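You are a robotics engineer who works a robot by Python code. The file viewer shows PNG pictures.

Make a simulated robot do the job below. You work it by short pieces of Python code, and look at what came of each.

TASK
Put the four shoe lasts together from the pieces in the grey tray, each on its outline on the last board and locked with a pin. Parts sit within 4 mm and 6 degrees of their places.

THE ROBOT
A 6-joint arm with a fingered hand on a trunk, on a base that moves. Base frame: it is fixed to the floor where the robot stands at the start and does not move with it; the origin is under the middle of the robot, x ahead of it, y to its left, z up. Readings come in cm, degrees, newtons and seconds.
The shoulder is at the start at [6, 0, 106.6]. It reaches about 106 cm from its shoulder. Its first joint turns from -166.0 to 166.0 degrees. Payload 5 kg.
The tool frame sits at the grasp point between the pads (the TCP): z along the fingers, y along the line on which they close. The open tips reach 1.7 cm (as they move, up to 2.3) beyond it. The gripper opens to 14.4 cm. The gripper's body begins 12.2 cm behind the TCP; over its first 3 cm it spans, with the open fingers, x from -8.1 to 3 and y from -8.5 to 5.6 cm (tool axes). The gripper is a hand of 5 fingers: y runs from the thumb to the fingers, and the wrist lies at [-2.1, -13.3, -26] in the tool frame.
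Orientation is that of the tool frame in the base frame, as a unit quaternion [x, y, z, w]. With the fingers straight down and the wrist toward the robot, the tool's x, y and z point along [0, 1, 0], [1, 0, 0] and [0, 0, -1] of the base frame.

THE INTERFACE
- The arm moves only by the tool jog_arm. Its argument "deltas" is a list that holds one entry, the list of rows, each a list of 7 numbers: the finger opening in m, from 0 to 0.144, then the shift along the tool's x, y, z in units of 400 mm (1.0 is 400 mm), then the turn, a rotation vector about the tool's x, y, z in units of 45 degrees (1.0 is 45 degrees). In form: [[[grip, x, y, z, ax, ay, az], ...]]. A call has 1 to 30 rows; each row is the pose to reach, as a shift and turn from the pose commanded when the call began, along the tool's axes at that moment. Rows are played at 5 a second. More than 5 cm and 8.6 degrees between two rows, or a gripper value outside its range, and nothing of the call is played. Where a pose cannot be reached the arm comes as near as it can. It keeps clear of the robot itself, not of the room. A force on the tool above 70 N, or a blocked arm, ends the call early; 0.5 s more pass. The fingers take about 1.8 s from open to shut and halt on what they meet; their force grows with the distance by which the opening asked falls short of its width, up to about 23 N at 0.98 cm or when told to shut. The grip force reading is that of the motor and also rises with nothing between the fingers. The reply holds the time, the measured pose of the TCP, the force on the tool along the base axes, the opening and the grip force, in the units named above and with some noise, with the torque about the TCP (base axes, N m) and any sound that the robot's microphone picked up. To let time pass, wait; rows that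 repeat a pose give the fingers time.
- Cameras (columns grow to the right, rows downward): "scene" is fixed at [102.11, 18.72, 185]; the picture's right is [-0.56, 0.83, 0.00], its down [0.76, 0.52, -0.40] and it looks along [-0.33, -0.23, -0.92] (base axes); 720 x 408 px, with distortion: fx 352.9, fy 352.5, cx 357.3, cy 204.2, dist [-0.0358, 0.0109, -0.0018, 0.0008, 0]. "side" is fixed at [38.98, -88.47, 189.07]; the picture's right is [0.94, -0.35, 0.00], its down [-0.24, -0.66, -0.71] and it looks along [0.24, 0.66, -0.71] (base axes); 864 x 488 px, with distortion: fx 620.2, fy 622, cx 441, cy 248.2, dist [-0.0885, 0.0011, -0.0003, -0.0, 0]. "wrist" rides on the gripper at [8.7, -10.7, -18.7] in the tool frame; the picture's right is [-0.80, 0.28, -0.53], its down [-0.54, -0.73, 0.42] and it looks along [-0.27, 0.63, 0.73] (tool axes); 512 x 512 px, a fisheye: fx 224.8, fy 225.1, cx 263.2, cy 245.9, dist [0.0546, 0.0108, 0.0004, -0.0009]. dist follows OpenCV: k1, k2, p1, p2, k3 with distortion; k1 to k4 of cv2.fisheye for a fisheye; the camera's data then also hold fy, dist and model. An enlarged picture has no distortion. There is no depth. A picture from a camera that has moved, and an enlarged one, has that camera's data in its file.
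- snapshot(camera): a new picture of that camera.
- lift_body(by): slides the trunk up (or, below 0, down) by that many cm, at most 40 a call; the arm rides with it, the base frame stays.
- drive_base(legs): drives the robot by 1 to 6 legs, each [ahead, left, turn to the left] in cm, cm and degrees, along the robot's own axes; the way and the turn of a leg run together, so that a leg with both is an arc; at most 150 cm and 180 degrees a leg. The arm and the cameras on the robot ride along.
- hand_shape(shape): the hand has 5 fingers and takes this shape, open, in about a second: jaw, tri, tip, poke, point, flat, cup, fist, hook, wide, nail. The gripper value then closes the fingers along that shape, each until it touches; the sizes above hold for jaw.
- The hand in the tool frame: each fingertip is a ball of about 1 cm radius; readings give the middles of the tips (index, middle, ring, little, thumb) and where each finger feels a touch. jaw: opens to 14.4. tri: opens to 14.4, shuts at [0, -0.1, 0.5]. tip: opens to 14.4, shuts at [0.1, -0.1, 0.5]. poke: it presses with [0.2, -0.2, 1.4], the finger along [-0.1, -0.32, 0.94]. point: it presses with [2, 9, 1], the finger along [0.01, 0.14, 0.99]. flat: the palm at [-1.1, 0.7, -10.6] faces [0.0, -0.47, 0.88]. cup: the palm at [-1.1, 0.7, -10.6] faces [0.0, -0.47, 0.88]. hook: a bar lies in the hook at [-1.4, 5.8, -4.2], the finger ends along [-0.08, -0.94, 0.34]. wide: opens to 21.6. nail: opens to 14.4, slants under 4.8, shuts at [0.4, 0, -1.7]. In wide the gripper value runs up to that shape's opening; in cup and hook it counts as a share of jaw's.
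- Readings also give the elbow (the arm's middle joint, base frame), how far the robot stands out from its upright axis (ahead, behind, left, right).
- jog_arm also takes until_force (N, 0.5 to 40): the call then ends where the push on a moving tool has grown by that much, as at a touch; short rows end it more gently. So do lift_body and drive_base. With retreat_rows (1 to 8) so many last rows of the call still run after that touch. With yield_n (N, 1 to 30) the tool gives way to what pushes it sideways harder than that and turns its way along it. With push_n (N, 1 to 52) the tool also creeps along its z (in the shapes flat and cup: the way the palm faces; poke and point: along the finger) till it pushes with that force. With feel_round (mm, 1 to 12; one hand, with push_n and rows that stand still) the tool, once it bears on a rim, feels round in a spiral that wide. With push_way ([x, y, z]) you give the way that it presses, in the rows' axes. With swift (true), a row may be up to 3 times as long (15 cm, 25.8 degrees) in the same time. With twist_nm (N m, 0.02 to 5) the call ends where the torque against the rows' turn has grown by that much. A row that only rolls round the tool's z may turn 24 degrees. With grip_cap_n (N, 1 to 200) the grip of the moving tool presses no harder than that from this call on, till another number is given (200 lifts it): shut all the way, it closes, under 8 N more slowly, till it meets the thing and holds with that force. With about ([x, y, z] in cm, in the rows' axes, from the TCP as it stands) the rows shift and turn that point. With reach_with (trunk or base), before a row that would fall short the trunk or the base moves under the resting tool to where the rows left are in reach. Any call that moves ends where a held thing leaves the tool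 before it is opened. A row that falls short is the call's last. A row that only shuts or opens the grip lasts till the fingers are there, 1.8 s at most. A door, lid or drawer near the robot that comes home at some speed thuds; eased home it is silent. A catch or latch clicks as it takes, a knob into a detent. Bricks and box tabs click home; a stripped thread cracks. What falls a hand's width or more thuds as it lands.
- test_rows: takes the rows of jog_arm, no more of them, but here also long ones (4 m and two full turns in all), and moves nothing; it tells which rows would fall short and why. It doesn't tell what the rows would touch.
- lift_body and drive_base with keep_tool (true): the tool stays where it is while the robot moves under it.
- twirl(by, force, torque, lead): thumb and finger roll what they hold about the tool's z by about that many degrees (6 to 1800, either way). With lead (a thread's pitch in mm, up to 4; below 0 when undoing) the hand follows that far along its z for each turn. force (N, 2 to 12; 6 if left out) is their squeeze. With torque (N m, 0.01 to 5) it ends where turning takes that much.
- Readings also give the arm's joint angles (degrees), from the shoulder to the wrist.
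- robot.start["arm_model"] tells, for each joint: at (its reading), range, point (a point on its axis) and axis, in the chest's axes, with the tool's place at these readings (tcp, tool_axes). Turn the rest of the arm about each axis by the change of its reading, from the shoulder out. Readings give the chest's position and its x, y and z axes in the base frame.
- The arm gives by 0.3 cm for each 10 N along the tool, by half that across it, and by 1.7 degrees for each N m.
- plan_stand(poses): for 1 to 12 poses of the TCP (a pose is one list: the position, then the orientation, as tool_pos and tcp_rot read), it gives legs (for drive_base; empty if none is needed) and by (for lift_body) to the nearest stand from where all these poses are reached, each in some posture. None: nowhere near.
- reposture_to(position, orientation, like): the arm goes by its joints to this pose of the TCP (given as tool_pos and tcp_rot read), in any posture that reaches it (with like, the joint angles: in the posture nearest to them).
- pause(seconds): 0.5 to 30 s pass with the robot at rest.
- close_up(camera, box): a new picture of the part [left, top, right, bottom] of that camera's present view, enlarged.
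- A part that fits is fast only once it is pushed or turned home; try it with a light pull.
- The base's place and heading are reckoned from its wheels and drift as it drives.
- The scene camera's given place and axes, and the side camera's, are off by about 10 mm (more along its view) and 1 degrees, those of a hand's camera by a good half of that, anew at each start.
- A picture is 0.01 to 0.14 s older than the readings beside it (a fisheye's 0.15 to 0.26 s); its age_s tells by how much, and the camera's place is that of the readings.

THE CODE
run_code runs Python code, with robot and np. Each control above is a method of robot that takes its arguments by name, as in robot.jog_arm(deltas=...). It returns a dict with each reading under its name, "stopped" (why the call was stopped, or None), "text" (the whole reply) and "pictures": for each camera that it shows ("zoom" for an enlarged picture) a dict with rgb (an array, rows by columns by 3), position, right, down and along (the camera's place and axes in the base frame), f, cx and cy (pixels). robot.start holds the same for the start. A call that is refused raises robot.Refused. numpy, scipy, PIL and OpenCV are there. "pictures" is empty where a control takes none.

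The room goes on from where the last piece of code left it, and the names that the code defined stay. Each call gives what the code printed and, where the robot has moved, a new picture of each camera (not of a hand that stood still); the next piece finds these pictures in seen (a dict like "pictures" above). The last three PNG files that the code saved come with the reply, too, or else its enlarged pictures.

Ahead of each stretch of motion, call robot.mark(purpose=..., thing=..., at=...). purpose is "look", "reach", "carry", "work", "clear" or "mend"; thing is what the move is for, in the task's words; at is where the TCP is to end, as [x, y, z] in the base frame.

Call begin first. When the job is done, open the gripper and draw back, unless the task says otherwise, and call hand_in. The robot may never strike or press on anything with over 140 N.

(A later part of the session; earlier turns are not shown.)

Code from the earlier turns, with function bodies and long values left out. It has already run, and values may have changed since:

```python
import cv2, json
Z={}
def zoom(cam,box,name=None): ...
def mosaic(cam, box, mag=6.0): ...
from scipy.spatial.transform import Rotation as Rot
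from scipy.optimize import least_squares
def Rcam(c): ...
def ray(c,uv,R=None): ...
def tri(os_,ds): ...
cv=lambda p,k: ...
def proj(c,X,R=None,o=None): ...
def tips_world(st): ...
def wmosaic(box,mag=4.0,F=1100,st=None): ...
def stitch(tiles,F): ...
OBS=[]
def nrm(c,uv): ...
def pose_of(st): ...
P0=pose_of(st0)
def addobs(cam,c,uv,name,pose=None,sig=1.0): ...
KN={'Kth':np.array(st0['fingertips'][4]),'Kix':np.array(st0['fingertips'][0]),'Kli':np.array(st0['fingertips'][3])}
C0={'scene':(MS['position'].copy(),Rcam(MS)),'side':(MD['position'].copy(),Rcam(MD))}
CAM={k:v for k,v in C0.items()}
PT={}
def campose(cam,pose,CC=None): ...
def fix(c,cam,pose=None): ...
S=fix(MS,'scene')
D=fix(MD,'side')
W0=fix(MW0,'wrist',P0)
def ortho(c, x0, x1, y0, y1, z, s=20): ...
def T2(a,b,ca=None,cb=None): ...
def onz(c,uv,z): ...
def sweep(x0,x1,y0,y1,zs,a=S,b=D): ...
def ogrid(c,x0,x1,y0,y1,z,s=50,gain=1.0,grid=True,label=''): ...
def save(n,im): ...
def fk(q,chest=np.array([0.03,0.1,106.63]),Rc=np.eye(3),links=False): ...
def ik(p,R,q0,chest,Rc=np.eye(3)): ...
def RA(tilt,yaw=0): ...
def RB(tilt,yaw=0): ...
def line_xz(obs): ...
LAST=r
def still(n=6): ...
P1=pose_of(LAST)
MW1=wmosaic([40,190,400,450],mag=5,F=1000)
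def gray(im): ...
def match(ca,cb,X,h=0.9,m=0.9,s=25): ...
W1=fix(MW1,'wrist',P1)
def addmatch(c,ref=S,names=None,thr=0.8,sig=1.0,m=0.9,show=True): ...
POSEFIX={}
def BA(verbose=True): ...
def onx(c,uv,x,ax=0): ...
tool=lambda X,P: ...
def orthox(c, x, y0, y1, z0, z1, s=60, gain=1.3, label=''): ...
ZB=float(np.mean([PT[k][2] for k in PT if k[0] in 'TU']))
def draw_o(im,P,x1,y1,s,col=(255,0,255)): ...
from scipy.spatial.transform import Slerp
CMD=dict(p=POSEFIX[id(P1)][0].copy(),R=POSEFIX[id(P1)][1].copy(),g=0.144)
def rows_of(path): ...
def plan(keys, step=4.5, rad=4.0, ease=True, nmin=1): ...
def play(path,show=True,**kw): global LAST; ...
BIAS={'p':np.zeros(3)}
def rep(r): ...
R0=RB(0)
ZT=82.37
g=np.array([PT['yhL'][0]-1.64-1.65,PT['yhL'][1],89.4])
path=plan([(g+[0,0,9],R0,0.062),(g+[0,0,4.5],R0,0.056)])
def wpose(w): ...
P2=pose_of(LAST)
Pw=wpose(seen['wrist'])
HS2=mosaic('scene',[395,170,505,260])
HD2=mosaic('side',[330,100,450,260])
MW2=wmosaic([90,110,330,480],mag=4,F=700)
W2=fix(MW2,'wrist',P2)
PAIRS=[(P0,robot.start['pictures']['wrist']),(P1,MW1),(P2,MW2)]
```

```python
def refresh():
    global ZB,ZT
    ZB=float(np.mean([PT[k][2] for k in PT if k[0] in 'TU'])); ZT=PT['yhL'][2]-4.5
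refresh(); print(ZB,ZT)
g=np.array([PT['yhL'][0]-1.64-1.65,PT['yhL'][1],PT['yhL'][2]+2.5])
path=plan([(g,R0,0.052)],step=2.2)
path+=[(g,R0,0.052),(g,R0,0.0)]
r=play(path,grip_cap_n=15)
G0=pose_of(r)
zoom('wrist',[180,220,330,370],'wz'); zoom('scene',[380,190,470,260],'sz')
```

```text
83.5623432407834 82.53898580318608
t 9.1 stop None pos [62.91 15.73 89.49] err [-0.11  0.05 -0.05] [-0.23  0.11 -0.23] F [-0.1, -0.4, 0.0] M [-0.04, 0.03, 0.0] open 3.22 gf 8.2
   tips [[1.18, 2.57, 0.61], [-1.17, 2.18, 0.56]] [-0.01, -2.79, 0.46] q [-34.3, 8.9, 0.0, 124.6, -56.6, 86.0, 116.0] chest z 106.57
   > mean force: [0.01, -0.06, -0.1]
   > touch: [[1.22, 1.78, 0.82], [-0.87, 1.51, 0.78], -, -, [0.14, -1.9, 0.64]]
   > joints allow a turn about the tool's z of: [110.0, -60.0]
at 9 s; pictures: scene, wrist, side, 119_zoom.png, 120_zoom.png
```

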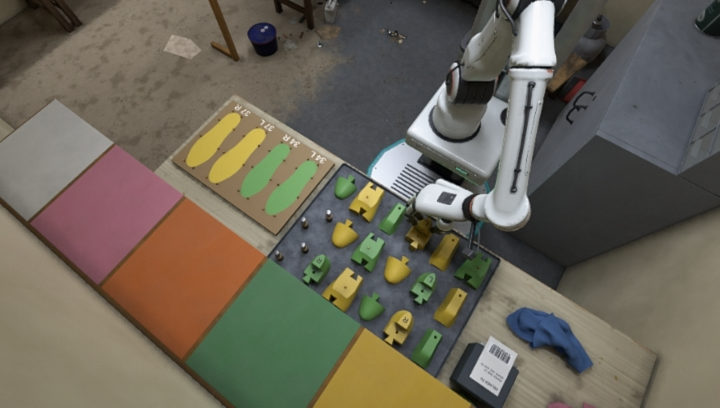

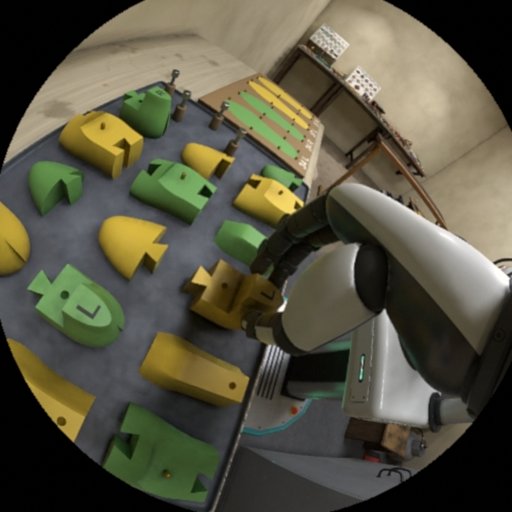

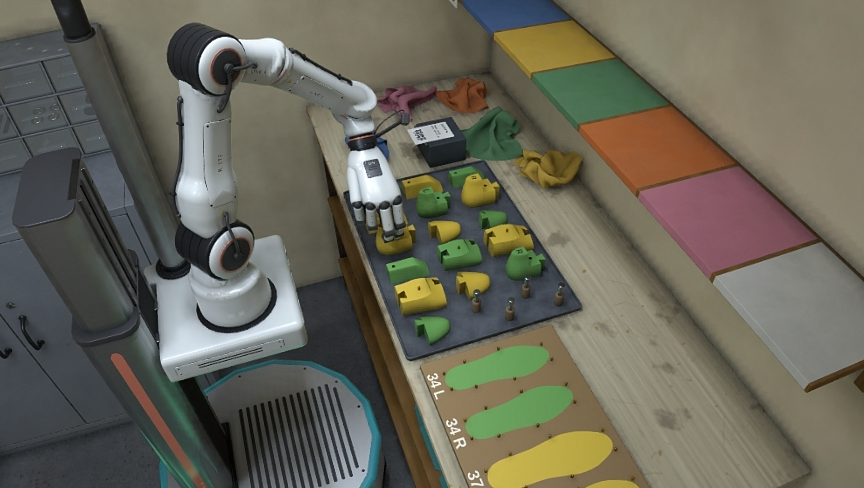

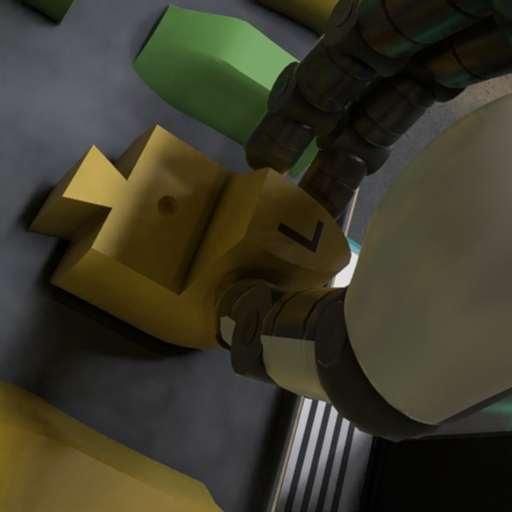

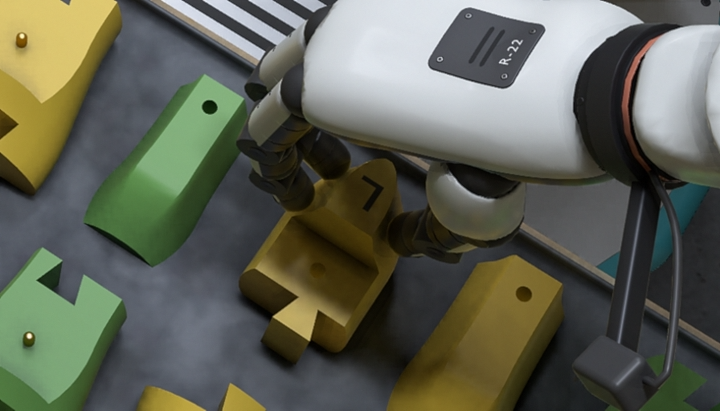

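```python
from scipy.ndimage import map_coordinates
from scipy.interpolate import PchipInterpolator as PCH
PAR=dict(hs=4.5,ht=8.0,xf=1.71,xw=-1.64,w=2.53,wt=1.32,tc=0.5,tn=0.58,th=1.06,tl=1.6,hr=0.4,
  Lm=9.99,xm=7.0,wm=2.555,sn=0.635,sh=1.145,sl=1.6,l1=2.68,l2=2.82,l3=2.72,l4=2.5,l5=2.08,r1=2.65,r2=2.9,r3=2.97,r4=2.87,r5=2.54,hump=0.6,zb=0.2,
  fc=-0.45,fa=3.95,fzw=0.95,fH=3.78,fn=1.72,sH=0.33,ftc=-0.95,tH=3.75,ta=3.95,tn_=1.72,
  ch=3.45,cr=-1.57,cf=8.65,cx=5.5,cl=1.35,crr=1.5,cw=1.32,chump=0.6,cbw=2.5)
def arc(y,c,a,zw,H,n): return zw+(H-zw)*np.clip(1-np.abs((y-c)/a)**n,0,1)**(1/n)
UP,DN,FW,BK,LF,RT=[np.array(v,float) for v in ((0,0,1),(0,0,-1),(1,0,0),(-1,0,0),(0,1,0),(0,-1,0))]
def model(kind,k,m,Q=None):
    Q=Q or PAR; E=[]; q=lambda n:Q[n]*k
    def L(a,b,n1,n2,N=None,name=''):
        a=np.array(a,float);b=np.array(b,float); N=N or 6
        t=np.linspace(.14,.86,N)[:,None]; E.append((a+(b-a)*t,np.tile(b-a,(N,1)),np.tile(n1,(N,1)),np.tile(n2,(N,1)),name))
    def C(P,n1,n2,name=''):
        P=np.array(P,float); T=np.gradient(P,axis=0); N=len(P); E.append((P,T,np.broadcast_to(n1,(N,3)),np.broadcast_to(n2,(N,3)),name))
    def circ(z):
        t=np.linspace(0,2*np.pi,13)[:-1]; P=np.c_[Q['hr']*np.cos(t),Q['hr']*np.sin(t),np.full(12,z)]
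        E.append((P,np.c_[-np.sin(t),np.cos(t),0*t],np.tile(UP,(12,1)),np.tile(UP,(12,1)),'hole'))
    def farc(x,c,a,zw,H,n,y0,y1,nf,N=10):
        y=np.linspace(y0,y1,N); z=arc(y,c,a,zw,H,n); P=np.c_[np.full(N,x),y,z]; T=np.gradient(P,axis=0); T*=np.sign(T[:,1:2])
        nn=np.c_[0.3*T[:,1],-T[:,2],T[:,1]]; C(P,nf,nn,'arc')
    if kind=='h':
        hs,ht,xf,xw,w,wt=map(q,('hs','ht','xf','xw','w','wt')); c,tn,th,xt=Q['tc'],Q['tn'],Q['th'],xf+Q['tl']
        for s in (1,-1):
            L((xw,s*w,hs),(xf,s*w,hs),UP,(0,s,.35),8); L((xf,s*w,hs),(xf,c+s*tn,hs),UP,FW)
            L((xf,c+s*tn,hs),(xt,c+s*th,hs),UP,(-.3,s,0),name='ten'); L((xt,c+s*th,hs),(xt,c+s*th,0),FW,(-.3,s,0),8)
            d=np.array([.3,.7,1.1,1.5,1.9]); C(np.c_[xw-d*k,s*wt*np.array([1,.995,.985,.965,.93]),np.full(5,ht)],UP,(0,s,.2))
            z=np.array([.6,1.1,1.6,2.1,2.6,3.1,3.6,4.1]); C(np.c_[np.full(8,xf),s*k*PCH([0,.6,1.3,2.1,3.2,4.5],[2.62,2.88,3.03,3.08,2.95,2.53])(z),z*k],FW,(0,s,0))
        L((xt,c-th,hs),(xt,c+th,hs),UP,FW,name='ten'); L((xw,-wt,ht),(xw,wt,ht),UP,FW,8); circ(hs)
    if kind=='m':
        hs,Lm,xm,wm=map(q,('hs','Lm','xm','wm')); c,sn,sh,sl=Q['tc'],Q['sn'],Q['sh'],Q['sl']; xs=np.array([0,1.85,3.85,4.85,5.85,7.0])*k
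        fc,fa,zw,H,n=q('fc'),q('fa'),q('fzw'),q('fH'),Q['fn']; c2=fc+Q['ftc']-Q['fc']
        for s,nm in ((1,'l'),(-1,'r')):
            x=np.linspace(.3,6.7,18)*k; C(np.c_[x,s*PCH(xs,[wm]+[q(nm+str(i)) for i in range(1,6)])(x),np.full(18,hs)],UP,(0,s,.6),'side')
            L((0,s*wm,hs),(0,c+s*sn,hs),UP,BK); L((0,c+s*sn,hs),(sl,c+s*sh,hs),UP,(.3,-s,0),name='sock'); L((0,c+s*sn,hs),(0,c+s*sn,0.3),BK,(.3,-s,0),8)
            L((0,s*2.4*k,Q['zb']),(0,c+s*sn,Q['zb']),DN,BK,4)
            farc(Lm,fc,fa,zw,H,n,c2+s*(sn+.2),fc+s*fa*.95,FW)
            L((Lm,c2+s*sn,0),(Lm,fc+s*fa*.92,0),DN,FW); L((Lm,c2+s*sn,0),(Lm,c2+s*sn,arc(c2+s*sn,fc,fa,zw,H,n)),FW,(-.3,-s,0),8)
            t=np.linspace(.14,.86,6); y=c2+s*(sn+(sh-sn)*t); C(np.c_[Lm-sl*t,y,arc(y,fc,fa,zw,H+Q['sH']*sl*t,n)],(.3,0,1),(-.3,-s,0),'fsock')
        L((sl,c-sh,hs),(sl,c+sh,hs),UP,BK,name='sock')
        y=c2+sh*np.linspace(-.8,.8,7); C(np.c_[np.full(7,Lm-sl),y,arc(y,fc,fa,zw,H+Q['sH']*sl,n)],(.3,0,1),FW,'fsock')
        t=np.linspace(-.85,.85,11); C(np.c_[np.full(11,xm),(q('l5')-q('r5'))/2+t*(q('l5')+q('r5'))/2,hs+q('hump')*(1-np.abs(t)**1.85)],(.4,0,1),BK,'hump')
    if kind=='t':
        fc,fa,zw,H,n=q('fc'),q('ta'),q('fzw'),q('tH'),Q['tn_']; c2=fc+Q['ftc']-Q['fc']; tn,th,tl=Q['tn'],Q['th'],Q['tl']
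        for s in (1,-1):
            farc(0,fc,fa,zw,H,n,c2+s*(tn+.2),fc+s*fa*.95,BK,12); L((0,c2+s*tn,0),(0,fc+s*fa*.92,0),DN,BK)
            t=np.linspace(.14,.86,6); y=c2+s*(tn+(th-tn)*t); C(np.c_[-tl*t,y,arc(y,fc,fa,zw,H+Q['sH']*tl*t,n)],(.3,0,1),(.3,s,0),'ten')
            L((-tl,c2+s*th,0),(-tl,c2+s*th,arc(c2+s*th,fc,fa,zw,H+Q['sH']*tl,n)),BK,(.3,s,0),8); L((0,c2+s*tn,0),(-tl,c2+s*th,0),DN,(.3,s,0),5)
        y=c2+th*np.linspace(-.8,.8,7); C(np.c_[np.full(7,-tl),y,arc(y,fc,fa,zw,H+Q['sH']*tl,n)],(.3,0,1),BK,'ten'); L((-tl,c2-th,0),(-tl,c2+th,0),DN,BK)
    if kind=='c':
        ch,cr,cf,cx,cw=map(q,('ch','cr','cf','cx','cw')); xs=np.r_[cr,q('xf')+np.array([0,1.85,3.85,4.85,5.85])*k,cf]
        for s,nm,ce in ((1,'l','cl'),(-1,'r','crr')):
            L((cr,s*cw,ch),(cx,s*q(ce),ch),UP,(0,s,.2),16)
            x=np.linspace(cr+.3,cf-.3,20); C(np.c_[x,s*PCH(xs,[q('cbw'),q('wm')]+[q(nm+str(i)) for i in range(1,6)])(x),np.zeros(20)],DN,(0,s,.6),'side')
            z=np.linspace(.3,3.15,7); C(np.c_[np.full(7,cr),s*PCH([0,1.67*k,ch],[q('cbw'),1.8*k,cw])(z*k),z*k],BK,(0,s,.3))
        L((cr,-cw,ch),(cr,cw,ch),UP,BK,8); L((cr,-q('cbw'),0),(cr,q('cbw'),0),DN,BK,8); circ(ch)
        t=np.linspace(-.85,.85,11); yy=(q('l5')-q('r5'))/2+t*(q('l5')+q('r5'))/2
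        C(np.c_[np.full(11,cf),yy,q('chump')*(1-np.abs(t)**1.85)],(.5,0,1),FW,'hump')
    M=np.array([1,m,1.]); P,T,N1,N2=[np.vstack([np.asarray(e[i],float) for e in E])*M for i in range(4)]
    return dict(P=P,T=T/np.linalg.norm(T,axis=1)[:,None],N1=N1/np.linalg.norm(N1,axis=1)[:,None],N2=N2/np.linalg.norm(N2,axis=1)[:,None],kind=kind,k=k,m=m,name=np.array(sum([[e[4]]*len(e[0]) for e in E],[])))
def inside(M,P,e=0.12):
    k,Q=M['k'],PAR; x,y,z=P[...,0],P[...,1]*M['m'],P[...,2]; X,Y,Zz=x/k,y/k,z/k; kind=M['kind']
    dove=lambda u,v,a,b,ee:(u>-1)&(u<1.6+ee)&(np.abs(v)<a+(b-a)*np.clip(u,0,9)/1.6+ee)
    if kind=='h':
        hw=np.interp(Zz,[0,2.1,4.5,6.2,8],[2.6,3.05,2.5,1.8,1.3])*np.sqrt(np.clip(1-np.clip((-2.8-X)/np.interp(Zz,[0,3,8],[3.5,3.6,2.7]),0,9)**2,0,1))
        b=(np.abs(Y)<hw-e)&(z>e)&(((X<1.71-e)&(Zz<4.5-e))|((X<-1.64-e)&(Zz<8-e)))
        return b|(dove(x-1.71*k,y-.5,.58,1.06,-e)&(z>e)&(Zz<4.5-e))
    if kind=='m':
        a=np.interp(X,[0,3,5.4,7.9,10],[3.05,3.33,3.74,4.05,3.95]);c=np.interp(X,[0,3,10],[0,-.06,-.45]);zw=np.interp(X,[0,10],[2.1,.95]);H=np.interp(X,[0,4,7,10],[8,7.5,5.1,3.78])
        b=(X>e)&(X<9.99-e)&(z>e)&(np.abs(Y-c)<a-e)&(Zz<arc(Y,c,a,zw,H,1.75)-e)&((Zz<4.5-e)|(X>7+e))
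        return b&~dove(x,y-.5,.635,1.145,e)&~dove(9.99*k-x,y+.45*k+.5,.635,1.145,e)
    if kind=='t':
        a=np.interp(X,[-2,0,1.6,4.1,5.5,6.5],[3.95,3.95,3.7,2.8,1.9,.3]);H=np.interp(X,[-1.7,0,4,6.5],[4.3,3.75,2.9,1.8]);top=Zz<arc(Y,-.5,a,.95,H,1.72)-e
        return top&(z>e)&(((X>e)&(X<6.4)&(np.abs(Y+.5)<a-e))|dove(-x,y+.45*k+.5,.58,1.06,-e))
    if kind=='c':
        return (X>-1.57+e)&(X<8.65-e)&(z>e)&(Zz<np.interp(X,[5.5,8.65],[3.45,.5])-e)&(np.abs(Y)<np.interp(Zz,[0,1.67,3.45],[2.45,1.8,1.3])-e)
def prep(c):
    if 'F' not in c: c['F']=cv2.GaussianBlur(c['rgb'].astype(np.float32),(0,0),0.7)
    return c['F']
def iscol(rgb,col):
    r,g,b=rgb[...,0],rgb[...,1],rgb[...,2]
    if col=='y': return (b<0.62*r)&(g>0.6*r)&(g<1.05*r)&(r>14)
    return (g>1.12*r)&(g>1.15*b)&(g>12)
def measure(M,T,c,wcm,col,occ=()):
    t,R=T; Pw=t+M['P']@R.T; o=R.T@(c['position']-t); V=o-M['P']; dist=np.linalg.norm(V,axis=1); V/=dist[:,None]
    f1=(M['N1']*V).sum(1); f2=(M['N2']*V).sum(1); vis=np.maximum(f1,f2)>0.08
    ss=np.arange(.15,12,.12)[None,:,None]; rays=M['P'][:,None]+V[:,None]*ss
    vis&=~inside(M,rays).any(1)
    for M2,T2_ in occ: vis&=~inside(M2,((t+rays@R.T)-T2_[0])@T2_[1],e=-0.05 if wcm<0.1 else 0.0)[:,2:].any(1)
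    uv=proj(c,Pw); tv=proj(c,Pw+0.01*M['T']@R.T)-uv; ln=np.linalg.norm(tv,axis=1); tv/=ln[:,None]; nv=np.c_[-tv[:,1],tv[:,0]]
    sc=c['f']/((Pw-c['position'])@c['along']); vis&=ln/0.01/sc>0.2
    F=prep(c); H,W=F.shape[:2]; wpx=max(2.5,wcm*np.median(sc)); vis&=(uv[:,0]>wpx+6)&(uv[:,0]<W-wpx-6)&(uv[:,1]>wpx+6)&(uv[:,1]<H-wpx-6)
    ii=np.where(vis)[0]
    if not len(ii): return ii,np.zeros((0,2)),np.zeros((0,2)),np.zeros(0)
    d=np.arange(-np.ceil(wpx)-4,np.ceil(wpx)+4.01,.5); al=np.array([-2,-1,0,1,2.])
    G=(uv[ii,None,None]+nv[ii,None,None]*d[None,:,None,None]+tv[ii,None,None]*al[None,None,:,None]).astype(np.float32)
    I=cv2.remap(F,G[...,0].reshape(len(ii),-1),G[...,1].reshape(len(ii),-1),cv2.INTER_LINEAR).reshape(len(ii),len(d),5,3).mean(2)
    g=np.zeros(I.shape[:2]); g[:,2:-2]=np.linalg.norm(I[:,4:]-I[:,:-4],axis=2)
    pc=iscol(I,col); a=np.roll(pc,5,1); b=np.roll(pc,-5,1); crease=(np.minimum(f1,f2)[ii]>0.25)&(M['name'][ii]!='hole')
    ok=np.where(crease[:,None],a&b,a|b)&(np.abs(d)<=wpx)[None]
    pk=(g>=np.roll(g,1,1))&(g>=np.roll(g,-1,1))
    rel=g/(np.linalg.norm(I,axis=2)+25)
    sco=np.where(ok&pk,np.minimum(rel,0.25)*np.exp(-0.5*(d/wpx*1.2)**2)[None],0); j=sco.argmax(1); n=np.arange(len(ii))
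    good=(sco[n,j]>0)&(rel[n,j]>0.035)&(g[n,j]>4)
    den=g[n,j-1]-2*g[n,j]+g[n,np.minimum(j+1,len(d)-1)]; off=d[j]+0.5*np.where(den<-1e-6,(g[n,j-1]-g[n,np.minimum(j+1,len(d)-1)])/(2*np.minimum(den,-1e-6)),0)
    w=np.minimum(rel[n,j]/0.12,1)
    return ii[good],(uv[ii]+nv[ii]*off[:,None])[good],nv[ii][good],w[good]
def upd(T,x,piv=np.zeros(3)):
    R=Rot.from_rotvec(x[3:6]).as_matrix(); c=T[0]+T[1]@piv
    return (c+x[:3]+R@(T[0]-c),R@T[1])
def fit(M,T,cams,col,free=(1,1,1,1,1,1),ws=(.4,.25,.15,.08,.06),occ=(),prior=(.5,.5,.5,.08,.08,.08),verbose=True):
    fr=np.where(free)[0]; piv=M['P'].mean(0); x=np.zeros(6); T00=T
    for wcm in ws:
        T=upd(T00,x,piv); ms=[measure(M,T,c,wcm,col,occ) for c in cams]
        def res(y):
            xx=np.zeros(6); xx[fr]=y; t,R=upd(T00,xx,piv); r=[]
            for c,(ii,uv,nv,w) in zip(cams,ms):
                if len(ii)==0: continue
                Pw=t+M['P'][ii]@R.T; sc=c['f']/((Pw-c['position'])@c['along'])
                r.append(((proj(c,Pw)-uv)*nv).sum(1)/sc*np.sqrt(w)/0.025)
            return np.concatenate(r+[y/np.array(prior)[fr]])
        s=least_squares(res,x[fr],loss='cauchy',f_scale=max(1,wcm/0.1)); x[fr]=s.x
    T=upd(T00,x,piv); r=res(s.x); sd=np.zeros(6); sd[fr]=np.sqrt(np.diag(np.linalg.inv(s.jac.T@s.jac)))
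    if verbose: print('  fit',M['kind'],T[0].round(2),'rpy',Rot.from_matrix(T[1]).as_euler('xyz',degrees=True).round(2),'n',[len(m_[0]) for m_ in ms],'med',round(np.median(np.abs(r))*0.25,3),'mm sd',sd[:3].round(3),np.degrees(sd[3:]).round(2))
    return T
def overlay(items,c,pad=30,size=600,gain=1.5):
    U=[proj(c,T[0]+M['P']@T[1].T) for M,T,col in items]; A=np.vstack(U); lo=A.min(0)-pad; hi=A.max(0)+pad; sc=size/max(hi-lo); ce=(lo+hi)/2
    Mx=np.array([[sc,0,size/2-sc*ce[0]],[0,sc,size/2-sc*ce[1]]])
    im=cv2.warpAffine((255*(c['rgb']/255.)**(1/gain)).astype(np.uint8),Mx,(size,size),flags=cv2.INTER_CUBIC)
    for n,((M,T,col),uv) in enumerate(zip(items,U)):
        ii=measure(M,T,c,0.06,col,[(a,b) for j,(a,b,_) in enumerate(items) if j!=n])[0]
        for i,p in enumerate(uv*sc+Mx[:,2]):
            if i in ii: cv2.circle(im,(int(round(p[0]*16)),int(round(p[1]*16))),22,(255,0,0) if n==0 else (255,0,255),-1,cv2.LINE_AA,4)
            else: cv2.circle(im,(int(round(p[0]*16)),int(round(p[1]*16))),10,(0,120,255),-1,cv2.LINE_AA,4)
    return im
kg=34/37
INFO={'ghL':('h',kg,1),'ghR':('h',kg,-1),'yhL':('h',1,1),'yhR':('h',1,-1),'gmB':('m',kg,1),'gmA':('m',kg,-1),'ymB':('m',1,1),'ymA':('m',1,-1),
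 'gtB':('t',kg,1),'gtA':('t',kg,-1),'ytA':('t',1,1),'ytB':('t',1,-1),'gcA':('c',kg,1),'gcB':('c',kg,-1),'ycB':('c',1,1),'ycA':('c',1,-1)}
XY={k:PT[k][:2] for k in ('ghL','ghR','yhL','yhR','gcA','gcB','ycA','ycB')}
XY.update(gmB=(60.2,34.2),gmA=(72.95,6.3),ymB=(85.3,6.9),ymA=(59.65,-2.9),gtB=(88.2,16.1),gtA=(62.7,-11.8),ytA=(75.25,-2.1),ytB=(75.3,15.2))
POS={k:(np.r_[XY[k],ZT],np.eye(3)) for k in INFO}
W2=fix(MW2,'wrist',POSEFIX[id(P2)])
for k in INFO:
    print(k,end=''); POS[k]=fit(model(*INFO[k]),POS[k],[S,D,W0,W1],k[0],free=(1,1,0,0,0,1))
save('ov',np.vstack([np.hstack([overlay([(model(*INFO[k]),POS[k],k[0])],c,size=450) for k in ('yhL','gmA','ytB','gcA')]) for c in (S,D,W0)]))
```

```text
ghL  fit h [78.9  24.74 82.54] rpy [0.   0.   0.01] n [106, 90, 74, 84] med 0.113 mm sd [0.003 0.002 0.   ] [0.   0.   0.06]
ghR  fit h [91.57 -2.59 82.54] rpy [ 0.    0.   -0.44] n [90, 88, 19, 77] med 0.14 mm sd [0.003 0.004 0.   ] [0.  0.  0.1]
yhL  fit h [66.3  15.67 82.54] rpy [ 0.    0.   -0.19] n [108, 90, 80, 75] med 0.104 mm sd [0.003 0.002 0.   ] [0.   0.   0.06]
yhR  fit h [91.86 24.7  82.54] rpy [ 0.    0.   -0.21] n [84, 88, 59, 72] med 0.099 mm sd [0.003 0.003 0.   ] [0.   0.   0.07]
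gmB  fit m [60.22 34.18 82.54] rpy [ 0.    0.   -0.34] n [137, 137, 138, 132] med 0.143 mm sd [0.002 0.003 0.   ] [0.   0.   0.04]
gmA  fit m [72.9   6.25 82.54] rpy [0.   0.   0.13] n [141, 132, 136, 147] med 0.189 mm sd [0.003 0.003 0.   ] [0.   0.   0.05]
ymB  fit m [85.25  6.84 82.54] rpy [ 0.    0.   -0.21] n [124, 138, 134, 140] med 0.243 mm sd [0.003 0.004 0.   ] [0.   0.   0.06]
ymA  fit m [59.68 -2.82 82.54] rpy [ 0.    0.   -0.09] n [131, 133, 140, 76] med 0.162 mm sd [0.002 0.004 0.   ] [0.   0.   0.05]
gtB  fit t [88.23 15.9  82.54] rpy [ 0.    0.   -0.77] n [43, 64, 74, 69] med 0.247 mm sd [0.005 0.005 0.   ] [0.   0.   0.16]
gtA  fit t [ 62.58 -11.97  82.54] rpy [ 0.    0.   -0.13] n [53, 63, 28, 53] med 0.214 mm sd [0.003 0.008 0.   ] [0.   0.   0.11]
ytA  fit t [75.14 -2.2  82.54] rpy [ 0.    0.   -0.58] n [53, 65, 79, 9] med 0.328 mm sd [0.005 0.007 0.   ] [0.   0.   0.15]
ytB  fit t [75.19 15.27 82.54] rpy [0.   0.   0.06] n [53, 71, 73, 73] med 0.179 mm sd [0.003 0.004 0.   ] [0.  0.  0.1]
gcA  fit c [61.49  6.63 82.54] rpy [0.   0.   0.01] n [105, 80, 113, 110] med 0.237 mm sd [0.004 0.003 0.   ] [0.   0.   0.07]
gcB  fit c [87.16 33.77 82.54] rpy [ 0.    0.   -0.53] n [106, 83, 114, 115] med 0.332 mm sd [0.005 0.003 0.   ] [0.   0.   0.07]
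ycB  fit c [74.08 33.97 82.54] rpy [ 0.    0.   -0.29] n [107, 76, 107, 110] med 0.368 mm sd [0.004 0.004 0.   ] [0.   0.   0.06]
ycA  fit c [61.25 24.72 82.54] rpy [ 0.    0.   -0.38] n [105, 71, 111, 114] med 0.317 mm sd [0.006 0.003 0.   ] [0.   0.   0.07]
at 9 s; pictures: ov.png
```

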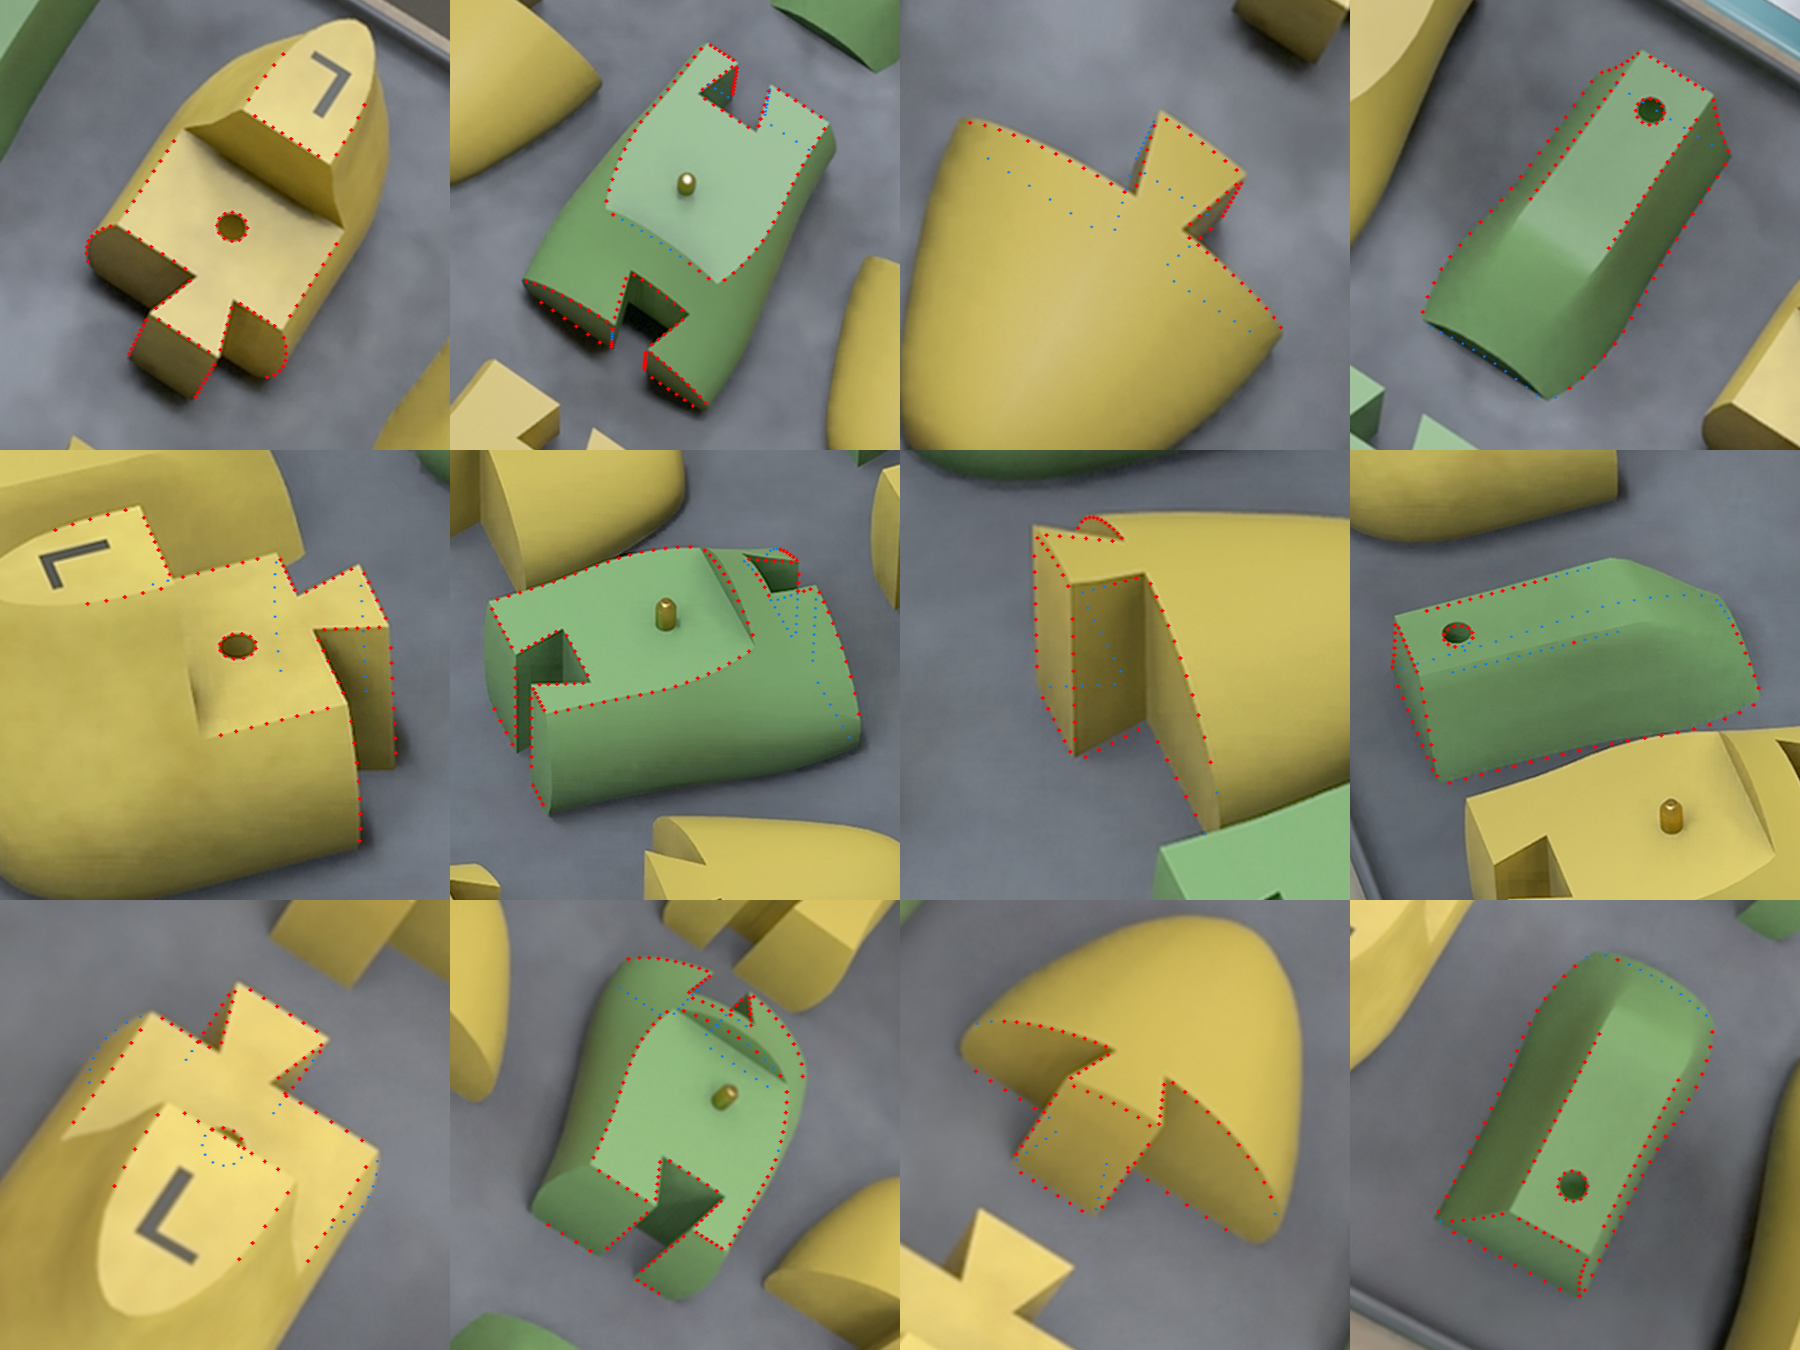

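```python
keys=list(PAR); names=list(INFO); CAMS=[S,D,W0,W1,W2]; PAR0=dict(PAR)
for it,wcm in enumerate((.15,.1,.07)):
    ms={k:[measure(model(*INFO[k]),POS[k],c,wcm,k[0]) for c in CAMS] for k in names}
    def res(x):
        Q=dict(zip(keys,x[:len(keys)])); zt=x[len(keys)]; ps=x[len(keys)+1:].reshape(-1,3); r=[]
        for k,p in zip(names,ps):
            M=model(*INFO[k],Q); R=Rot.from_rotvec([0,0,p[2]]).as_matrix(); t=np.r_[p[:2],zt]
            for c,(ii,uv,nv,w) in zip(CAMS,ms[k]):
                if len(ii)==0: continue
                Pw=t+M['P'][ii]@R.T; sc=c['f']/((Pw-c['position'])@c['along'])
                r.append(((proj(c,Pw)-uv)*nv).sum(1)/sc*np.sqrt(w)/0.02)
        r.append([(Q[k]-PAR0[k])/0.1 for k in keys])
        return np.concatenate(r)
    x0=np.r_[[PAR[k] for k in keys],ZT,np.ravel([[*POS[k][0][:2],Rot.from_matrix(POS[k][1]).as_rotvec()[2]] for k in names])]
    s=least_squares(res,x0,loss='cauchy',max_nfev=8)
    PAR.update(zip(keys,s.x[:len(keys)])); ZT=s.x[len(keys)]
    for k,p in zip(names,s.x[len(keys)+1:].reshape(-1,3)): POS[k]=(np.r_[p[:2],ZT],Rot.from_rotvec([0,0,p[2]]).as_matrix())
    print('med mm',np.median(np.abs(res(s.x)))*0.2)
print(ZT,{k:round(float(v),3) for k,v in PAR.items()})
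print({k:(POS[k][0][:2].round(2).tolist(),round(float(np.degrees(Rot.from_matrix(POS[k][1]).as_rotvec()[2])),2)) for k in names})
MOD={k:model(*INFO[k]) for k in INFO}
def fish(X,pose):
    o,R=campose('wrist',pose); p=(np.atleast_2d(X)-o)@R.T; w=robot.start['pictures']['wrist']
    r=np.hypot(p[:,0],p[:,1]); th=np.arctan2(r,p[:,2]); d=w['dist']; td=th*(1+d[0]*th**2+d[1]*th**4+d[2]*th**6+d[3]*th**8)
    return np.c_[w['f']*td*p[:,0]/r+w['cx'],w['fy']*td*p[:,1]/r+w['cy']]
def shot(cam,X,pose=None,pad=1.2):
    # enlarged pictures that cover the points X (with a margin in cm)
    X=np.atleast_2d(X); lo,hi=X.min(0)-pad,X.max(0)+pad
    Xs=np.vstack([X+d for d in np.vstack([np.eye(3),-np.eye(3)])*pad]); P=robot.start['pictures'][cam]; H,W=P['rgb'].shape[:2]
    if cam=='wrist':
        uv=fish(Xs,pose); b=np.clip(np.r_[uv.min(0),uv.max(0)],0,512); tw=128.; tiles=[]
        nx=int(np.ceil(max(b[2]-b[0]-tw,0)/(tw*.8)))+1; ny=int(np.ceil(max(b[3]-b[1]-tw,0)/(tw*.8)))+1
        for y in (np.linspace(b[1],b[3]-tw,ny) if ny>1 else [(b[1]+b[3]-tw)/2]):
            for x in (np.linspace(b[0],b[2]-tw,nx) if nx>1 else [(b[0]+b[2]-tw)/2]):
                x=float(np.clip(x,0,512-tw)); y=float(np.clip(y,0,512-tw))
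                tiles.append(robot.close_up(camera='wrist',box=[x,y,x+tw,y+tw])['pictures']['zoom'])
        return fix(stitch(tiles,850),'wrist',pose)
    o,R=CAM[cam]; p=(Xs-o)@R.T; xy=p[:,:2]/p[:,2:]; r2=(xy**2).sum(1,keepdims=True); xy=xy*(1+P['dist'][0]*r2+P['dist'][1]*r2**2)
    uv=xy*P['f']+[P['cx'],P['cy']]; b=np.clip(np.r_[uv.min(0),uv.max(0)],0,[W,H,W,H]); tw,th=W/6,H/6; tiles=[]
    nx=int(np.ceil(max(b[2]-b[0]-tw,0)/(tw*.85)))+1; ny=int(np.ceil(max(b[3]-b[1]-th,0)/(th*.85)))+1
    for y in (np.linspace(b[1],b[3]-th,ny) if ny>1 else [(b[1]+b[3]-th)/2]):
        for x in (np.linspace(b[0],b[2]-tw,nx) if nx>1 else [(b[0]+b[2]-tw)/2]):
            x=float(np.clip(x,0,W-tw)); y=float(np.clip(y,0,H-th))
            tiles.append(robot.close_up(camera=cam,box=[x,y,x+tw,y+th])['pictures']['zoom'])
    return fix(stitch(tiles,P['f']*6),cam)
def pts(k,T=None):
    T=T or POS[k]; return T[0]+MOD[k]['P']@T[1].T
def look(X,pad=1.2):
    P=pose_of(LAST); return [shot('scene',X,pad=pad),shot('side',X,pad=pad),shot('wrist',X,P,pad=pad)]
k='yhL'; cs=look(pts(k))
Ta=fit(MOD[k],POS[k],cs[:2],'y'); Tb=fit(MOD[k],POS[k],cs[2:],'y')
save('ov',np.hstack([overlay([(MOD[k],T,'y')],c,size=450) for c,T in zip(cs,(Ta,Ta,Tb))]))
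```

```text
med mm 0.10131473466645885
med mm 0.09232800174945005
med mm 0.09152640265135673
82.65999353277567 {'hs': 4.387, 'ht': 7.88, 'xf': 1.7, 'xw': -1.617, 'w': 2.536, 'wt': 1.315, 'tc': 0.515, 'tn': 0.552, 'th': 1.06, 'tl': 1.592, 'hr': 0.388, 'Lm': 9.985, 'xm': 6.954, 'wm': 2.549, 'sn': 0.617, 'sh': 1.122, 'sl': 1.59, 'l1': 2.633, 'l2': 2.816, 'l3': 2.774, 'l4': 2.547, 'l5': 2.123, 'r1': 2.635, 'r2': 2.909, 'r3': 2.965, 'r4': 2.841, 'r5': 2.549, 'hump': 1.057, 'zb': 0.015, 'fc': -0.405, 'fa': 3.935, 'fzw': 0.951, 'fH': 3.711, 'fn': 1.753, 'sH': 0.448, 'ftc': -1.0, 'tH': 3.684, 'ta': 3.914, 'tn_': 1.765, 'ch': 3.469, 'cr': -1.56, 'cf': 8.64, 'cx': 5.498, 'cl': 1.401, 'crr': 1.406, 'cw': 1.288, 'chump': 1.09, 'cbw': 2.521}
{'ghL': ([78.9, 24.73], -0.09), 'ghR': ([91.58, -2.6], -0.29), 'yhL': ([66.3, 15.67], -0.37), 'yhR': ([91.86, 24.7], -0.1), 'gmB': ([60.22, 34.17], -0.25), 'gmA': ([72.89, 6.26], -0.08), 'ymB': ([85.25, 6.83], -0.07), 'ymA': ([59.69, -2.81], -0.23), 'gtB': ([88.18, 15.97], -0.09), 'gtA': ([62.58, -11.97], -0.08), 'ytA': ([75.11, -2.13], -0.14), 'ytB': ([75.16, 15.22], -0.17), 'gcA': ([61.47, 6.65], -0.2), 'gcB': ([87.09, 33.73], -0.14), 'ycB': ([74.03, 33.91], -0.22), 'ycA': ([61.23, 24.72], -0.26)}
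  fit h [66.31 15.74 82.65] rpy [-0.05  0.02 -1.01] n [106, 61] med 0.069 mm sd [0.004 0.004 0.009] [0.15 0.14 0.11]
  fit h [66.15 15.96 82.63] rpy [ 0.18  0.04 -0.66] n [102] med 0.047 mm sd [0.008 0.019 0.035] [0.19 0.14 0.11]
at 9 s; pictures: ov.png
```

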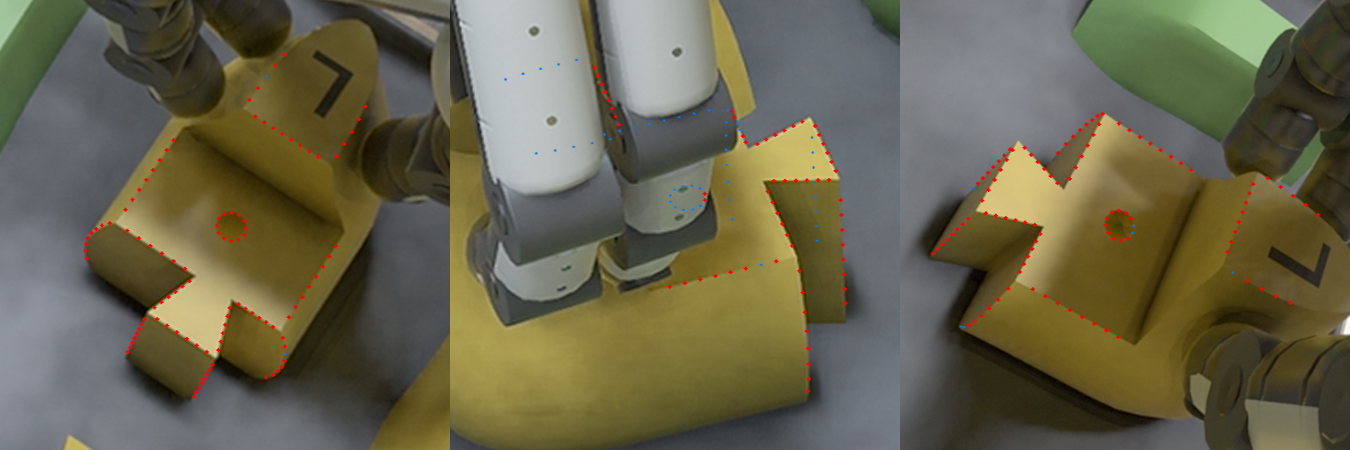

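```python
def outlines():
    s=40; x0,x1,y0,y1=58,90,-65,-19
    O=ortho(S,x0,x1,y0,y1,ZB,s).astype(np.float32); yb=(O[...,1]-O[...,2]); out={}
    for k,yc in (('34L',-25.3),('34R',-36.4),('37L',-47.3),('37R',-58.4)):
        u=int((y1-yc)*s); thr=(np.median(yb[400:900,u])+np.median(yb[70:100,u]))/2
        mask=cv2.morphologyEx((yb>thr).astype(np.uint8),cv2.MORPH_OPEN,cv2.getStructuringElement(cv2.MORPH_ELLIPSE,(41,41)))
        for c in cv2.findContours(mask,cv2.RETR_EXTERNAL,cv2.CHAIN_APPROX_NONE)[0]:
            if cv2.pointPolygonTest(c,(u,600),False)>0: c=c[:,0].astype(float); out[k]=np.c_[x1-(c[:,1]+.5)/s,y1-(c[:,0]+.5)/s]
    return out
OUT=outlines(); TG={}
yawb=np.arctan2(-(PT['a2'][0]+PT['a3'][0]-PT['b2'][0]-PT['b3'][0]+PT['c2'][0]+PT['c3'][0]-PT['d2'][0]-PT['d3'][0]),45.4); 
for k,P in OUT.items():
    kk=kg if k[1]=='4' else 1; xr=(P[:,0].min()+P[:,0].max())/2-24.67*kk/2; q=P[np.abs(P[:,0]-xr-5*kk)<1]
    TG[k]=(np.array([xr+6.47*kk,(q[:,1].max()+q[:,1].min())/2,ZB-0.02]),Rot.from_euler('z',-0.15,degrees=True).as_matrix()); print(k,TG[k][0].round(2),np.ptp(P[:,0]).round(2))
print('board yaw',np.degrees(yawb), np.degrees(np.arctan2(-(TG['34L'][0][0]-TG['34R'][0][0]+TG['37L'][0][0]-TG['37R'][0][0]),22.7)))
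def cmd_for(Tcur,Ttar):
    dR=Ttar[1]@Tcur[1].T
    return Ttar[0]+dR@(CMD['p']-Tcur[0]), dR@CMD['R']
def moved(T,c0):
    dR=CMD['R']@c0[1].T
    return CMD['p']+dR@(T[0]-c0[0]), dR@T[1]
up=lambda T,h:(T[0]+[0,0,h],T[1])
Zv=np.array([0,0,1.])
k='yhL'; POS[k]=Ta; c0=(CMD['p'].copy(),CMD['R'].copy())
p,R=cmd_for(POS[k],up(TG['37L'],1.4))
a=CMD['p']+8*Zv; b=np.r_[p[:2],a[2]]
path=plan([(a,CMD['R'],0),(b,R,0),(p,R,0)])
print(len(path),robot.test_rows(deltas=[rows_of(path)])['text'])
robot.mark(purpose='carry',thing='heel piece of last 37 L',at=(p-1.4*Zv).tolist())
r=play(path); POS[k]=moved(POS[k],c0); print('expected',POS[k][0].round(2))
cs=look(pts(k))
Ta=fit(MOD[k],POS[k],cs[:2],'y',ws=(.8,.5,.3,.15,.08,.06)); Tb=fit(MOD[k],Ta,cs[2:],'y')
save('ov',np.hstack([overlay([(MOD[k],T,'y')],c,size=450,pad=80) for c,T in zip(cs,(Ta,Ta,Tb))]))
```

```text
34L [ 68.31 -25.06  83.54] 22.42
34R [ 68.26 -36.4   83.54] 22.42
37L [ 68.79 -47.06  83.54] 24.48
37R [ 68.74 -58.41  83.54] 24.48
board yaw -0.3323288656766794 -0.25240268228913654
19 every row is in reach
fingertips at the last pose, as now bent (base frame): [[66.6, -49.8, 91.3], [64.2, -49.4, 91.3], [61.9, -46.3, 99.8], [60.3, -46.1, 100.7], [65.4, -44.4, 91.4]]
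t 10.2 stop stopped in row 4: the held thing left the tool; the commanded pose is now the measured one pos [63.08 15.4  94.35] err [-0.11  0.05 -0.05] [-0.28 -0.21 -0.86] F [1.0, 0.0, 0.2] M [0.02, -0.01, 0.0] open 1.37 gf 0.0
   tips [[1.19, 1.85, 0.53], [-1.23, 1.55, 0.63]] [-0.05, -1.69, 0.43] q [-34.0, 3.8, 0.0, 122.6, -58.9, 93.5, 109.1] chest z 106.67
   > joints allow a turn about the tool's z of: [110.0, -70.0]
   > stopped in row 4: the held thing left the tool; the commanded pose is now the measured one
expected [66.48 15.47 87.51]
  fit h [65.79 15.52 87.13] rpy [-4.8   4.82  7.18] n [47, 16] med 0.234 mm sd [0.011 0.01  0.022] [0.3  0.29 0.33]
  fit h [65.11 15.74 87.51] rpy [-3.11  9.51 -1.52] n [21] med 0.177 mm sd [0.053 0.111 0.231] [0.57 0.67 0.7 ]
at 11 s; pictures: scene, wrist, side, ov.png
```

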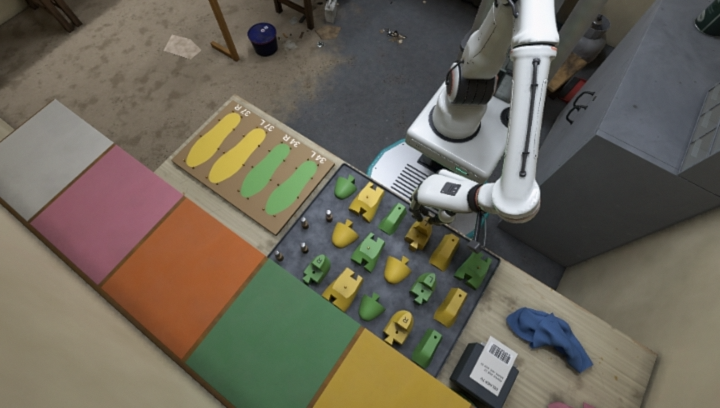

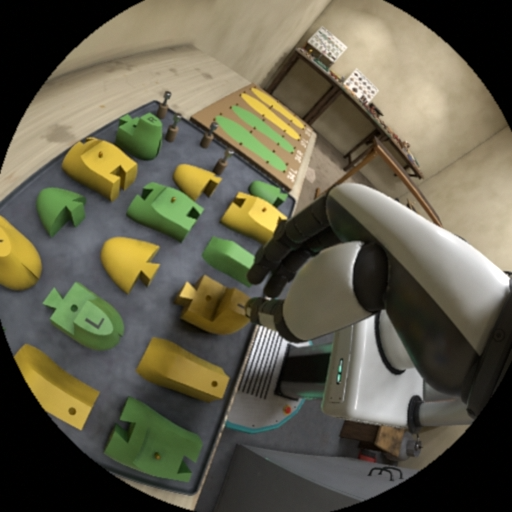

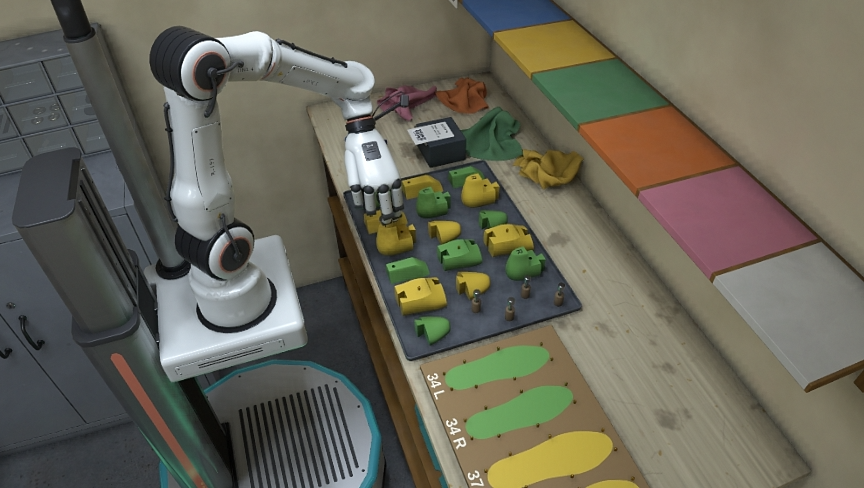

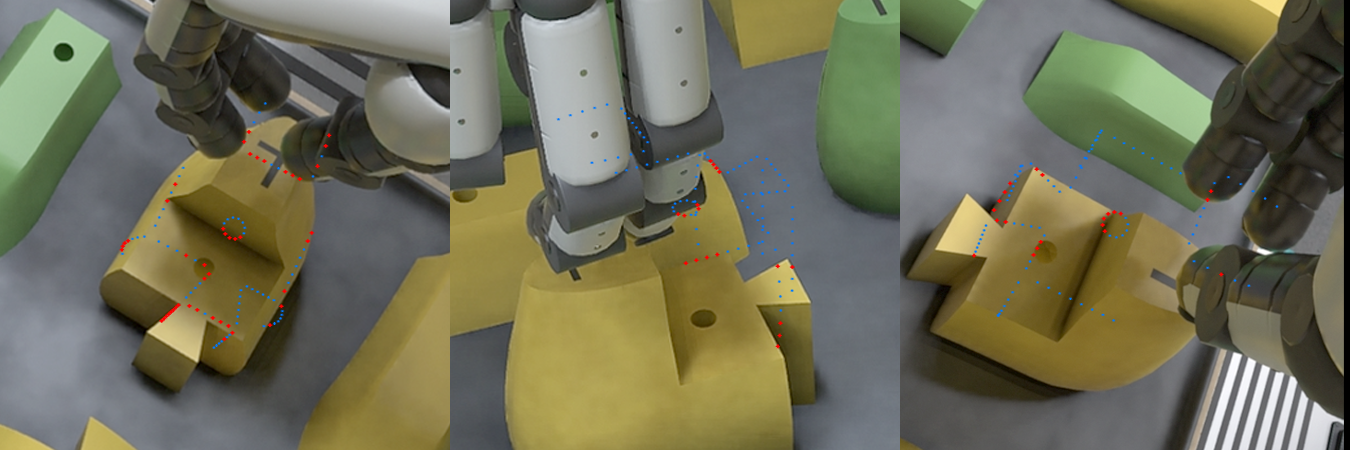

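```python
k='yhL'; POS[k]=fit(MOD[k],(np.array([66.31,15.74,ZT]),np.eye(3)),cs[:2],'y',ws=(.5,.3,.15,.08,.06))
P2f=POSEFIX[id(P2)]; P1f=POSEFIX[id(P1)]
def toolview(c,P,x,label=''):
    cc=dict(c); cc['position']=P[1].T@(c['position']-P[0]); R=Rcam(c)@P[1]
    Fm=np.diag([1,-1,-1.]); cc['position']=Fm@cc['position']; cc['right'],cc['down'],cc['along']=R@Fm
    im=orthox(cc,x,-11,11,-2,13,s=40,gain=2.0,label=label); return im
save('fg',np.vstack([np.hstack([toolview(W2,P2f,2.0,'index plane, open 5.6'),toolview(W2,P2f,-0.6,'middle plane')]),np.hstack([toolview(fix(HS2,'scene'),P2f,-1.3,'scene, middle'),toolview(W2,P2f,0.8,'thumb plane')])]))
```

```text
fit h [66.37 15.67 82.66] rpy [-0.1  -0.02  1.57] n [104, 72] med 0.052 mm sd [0.003 0.004 0.007] [0.13 0.1  0.1 ]
at 11 s; pictures: fg.png
```

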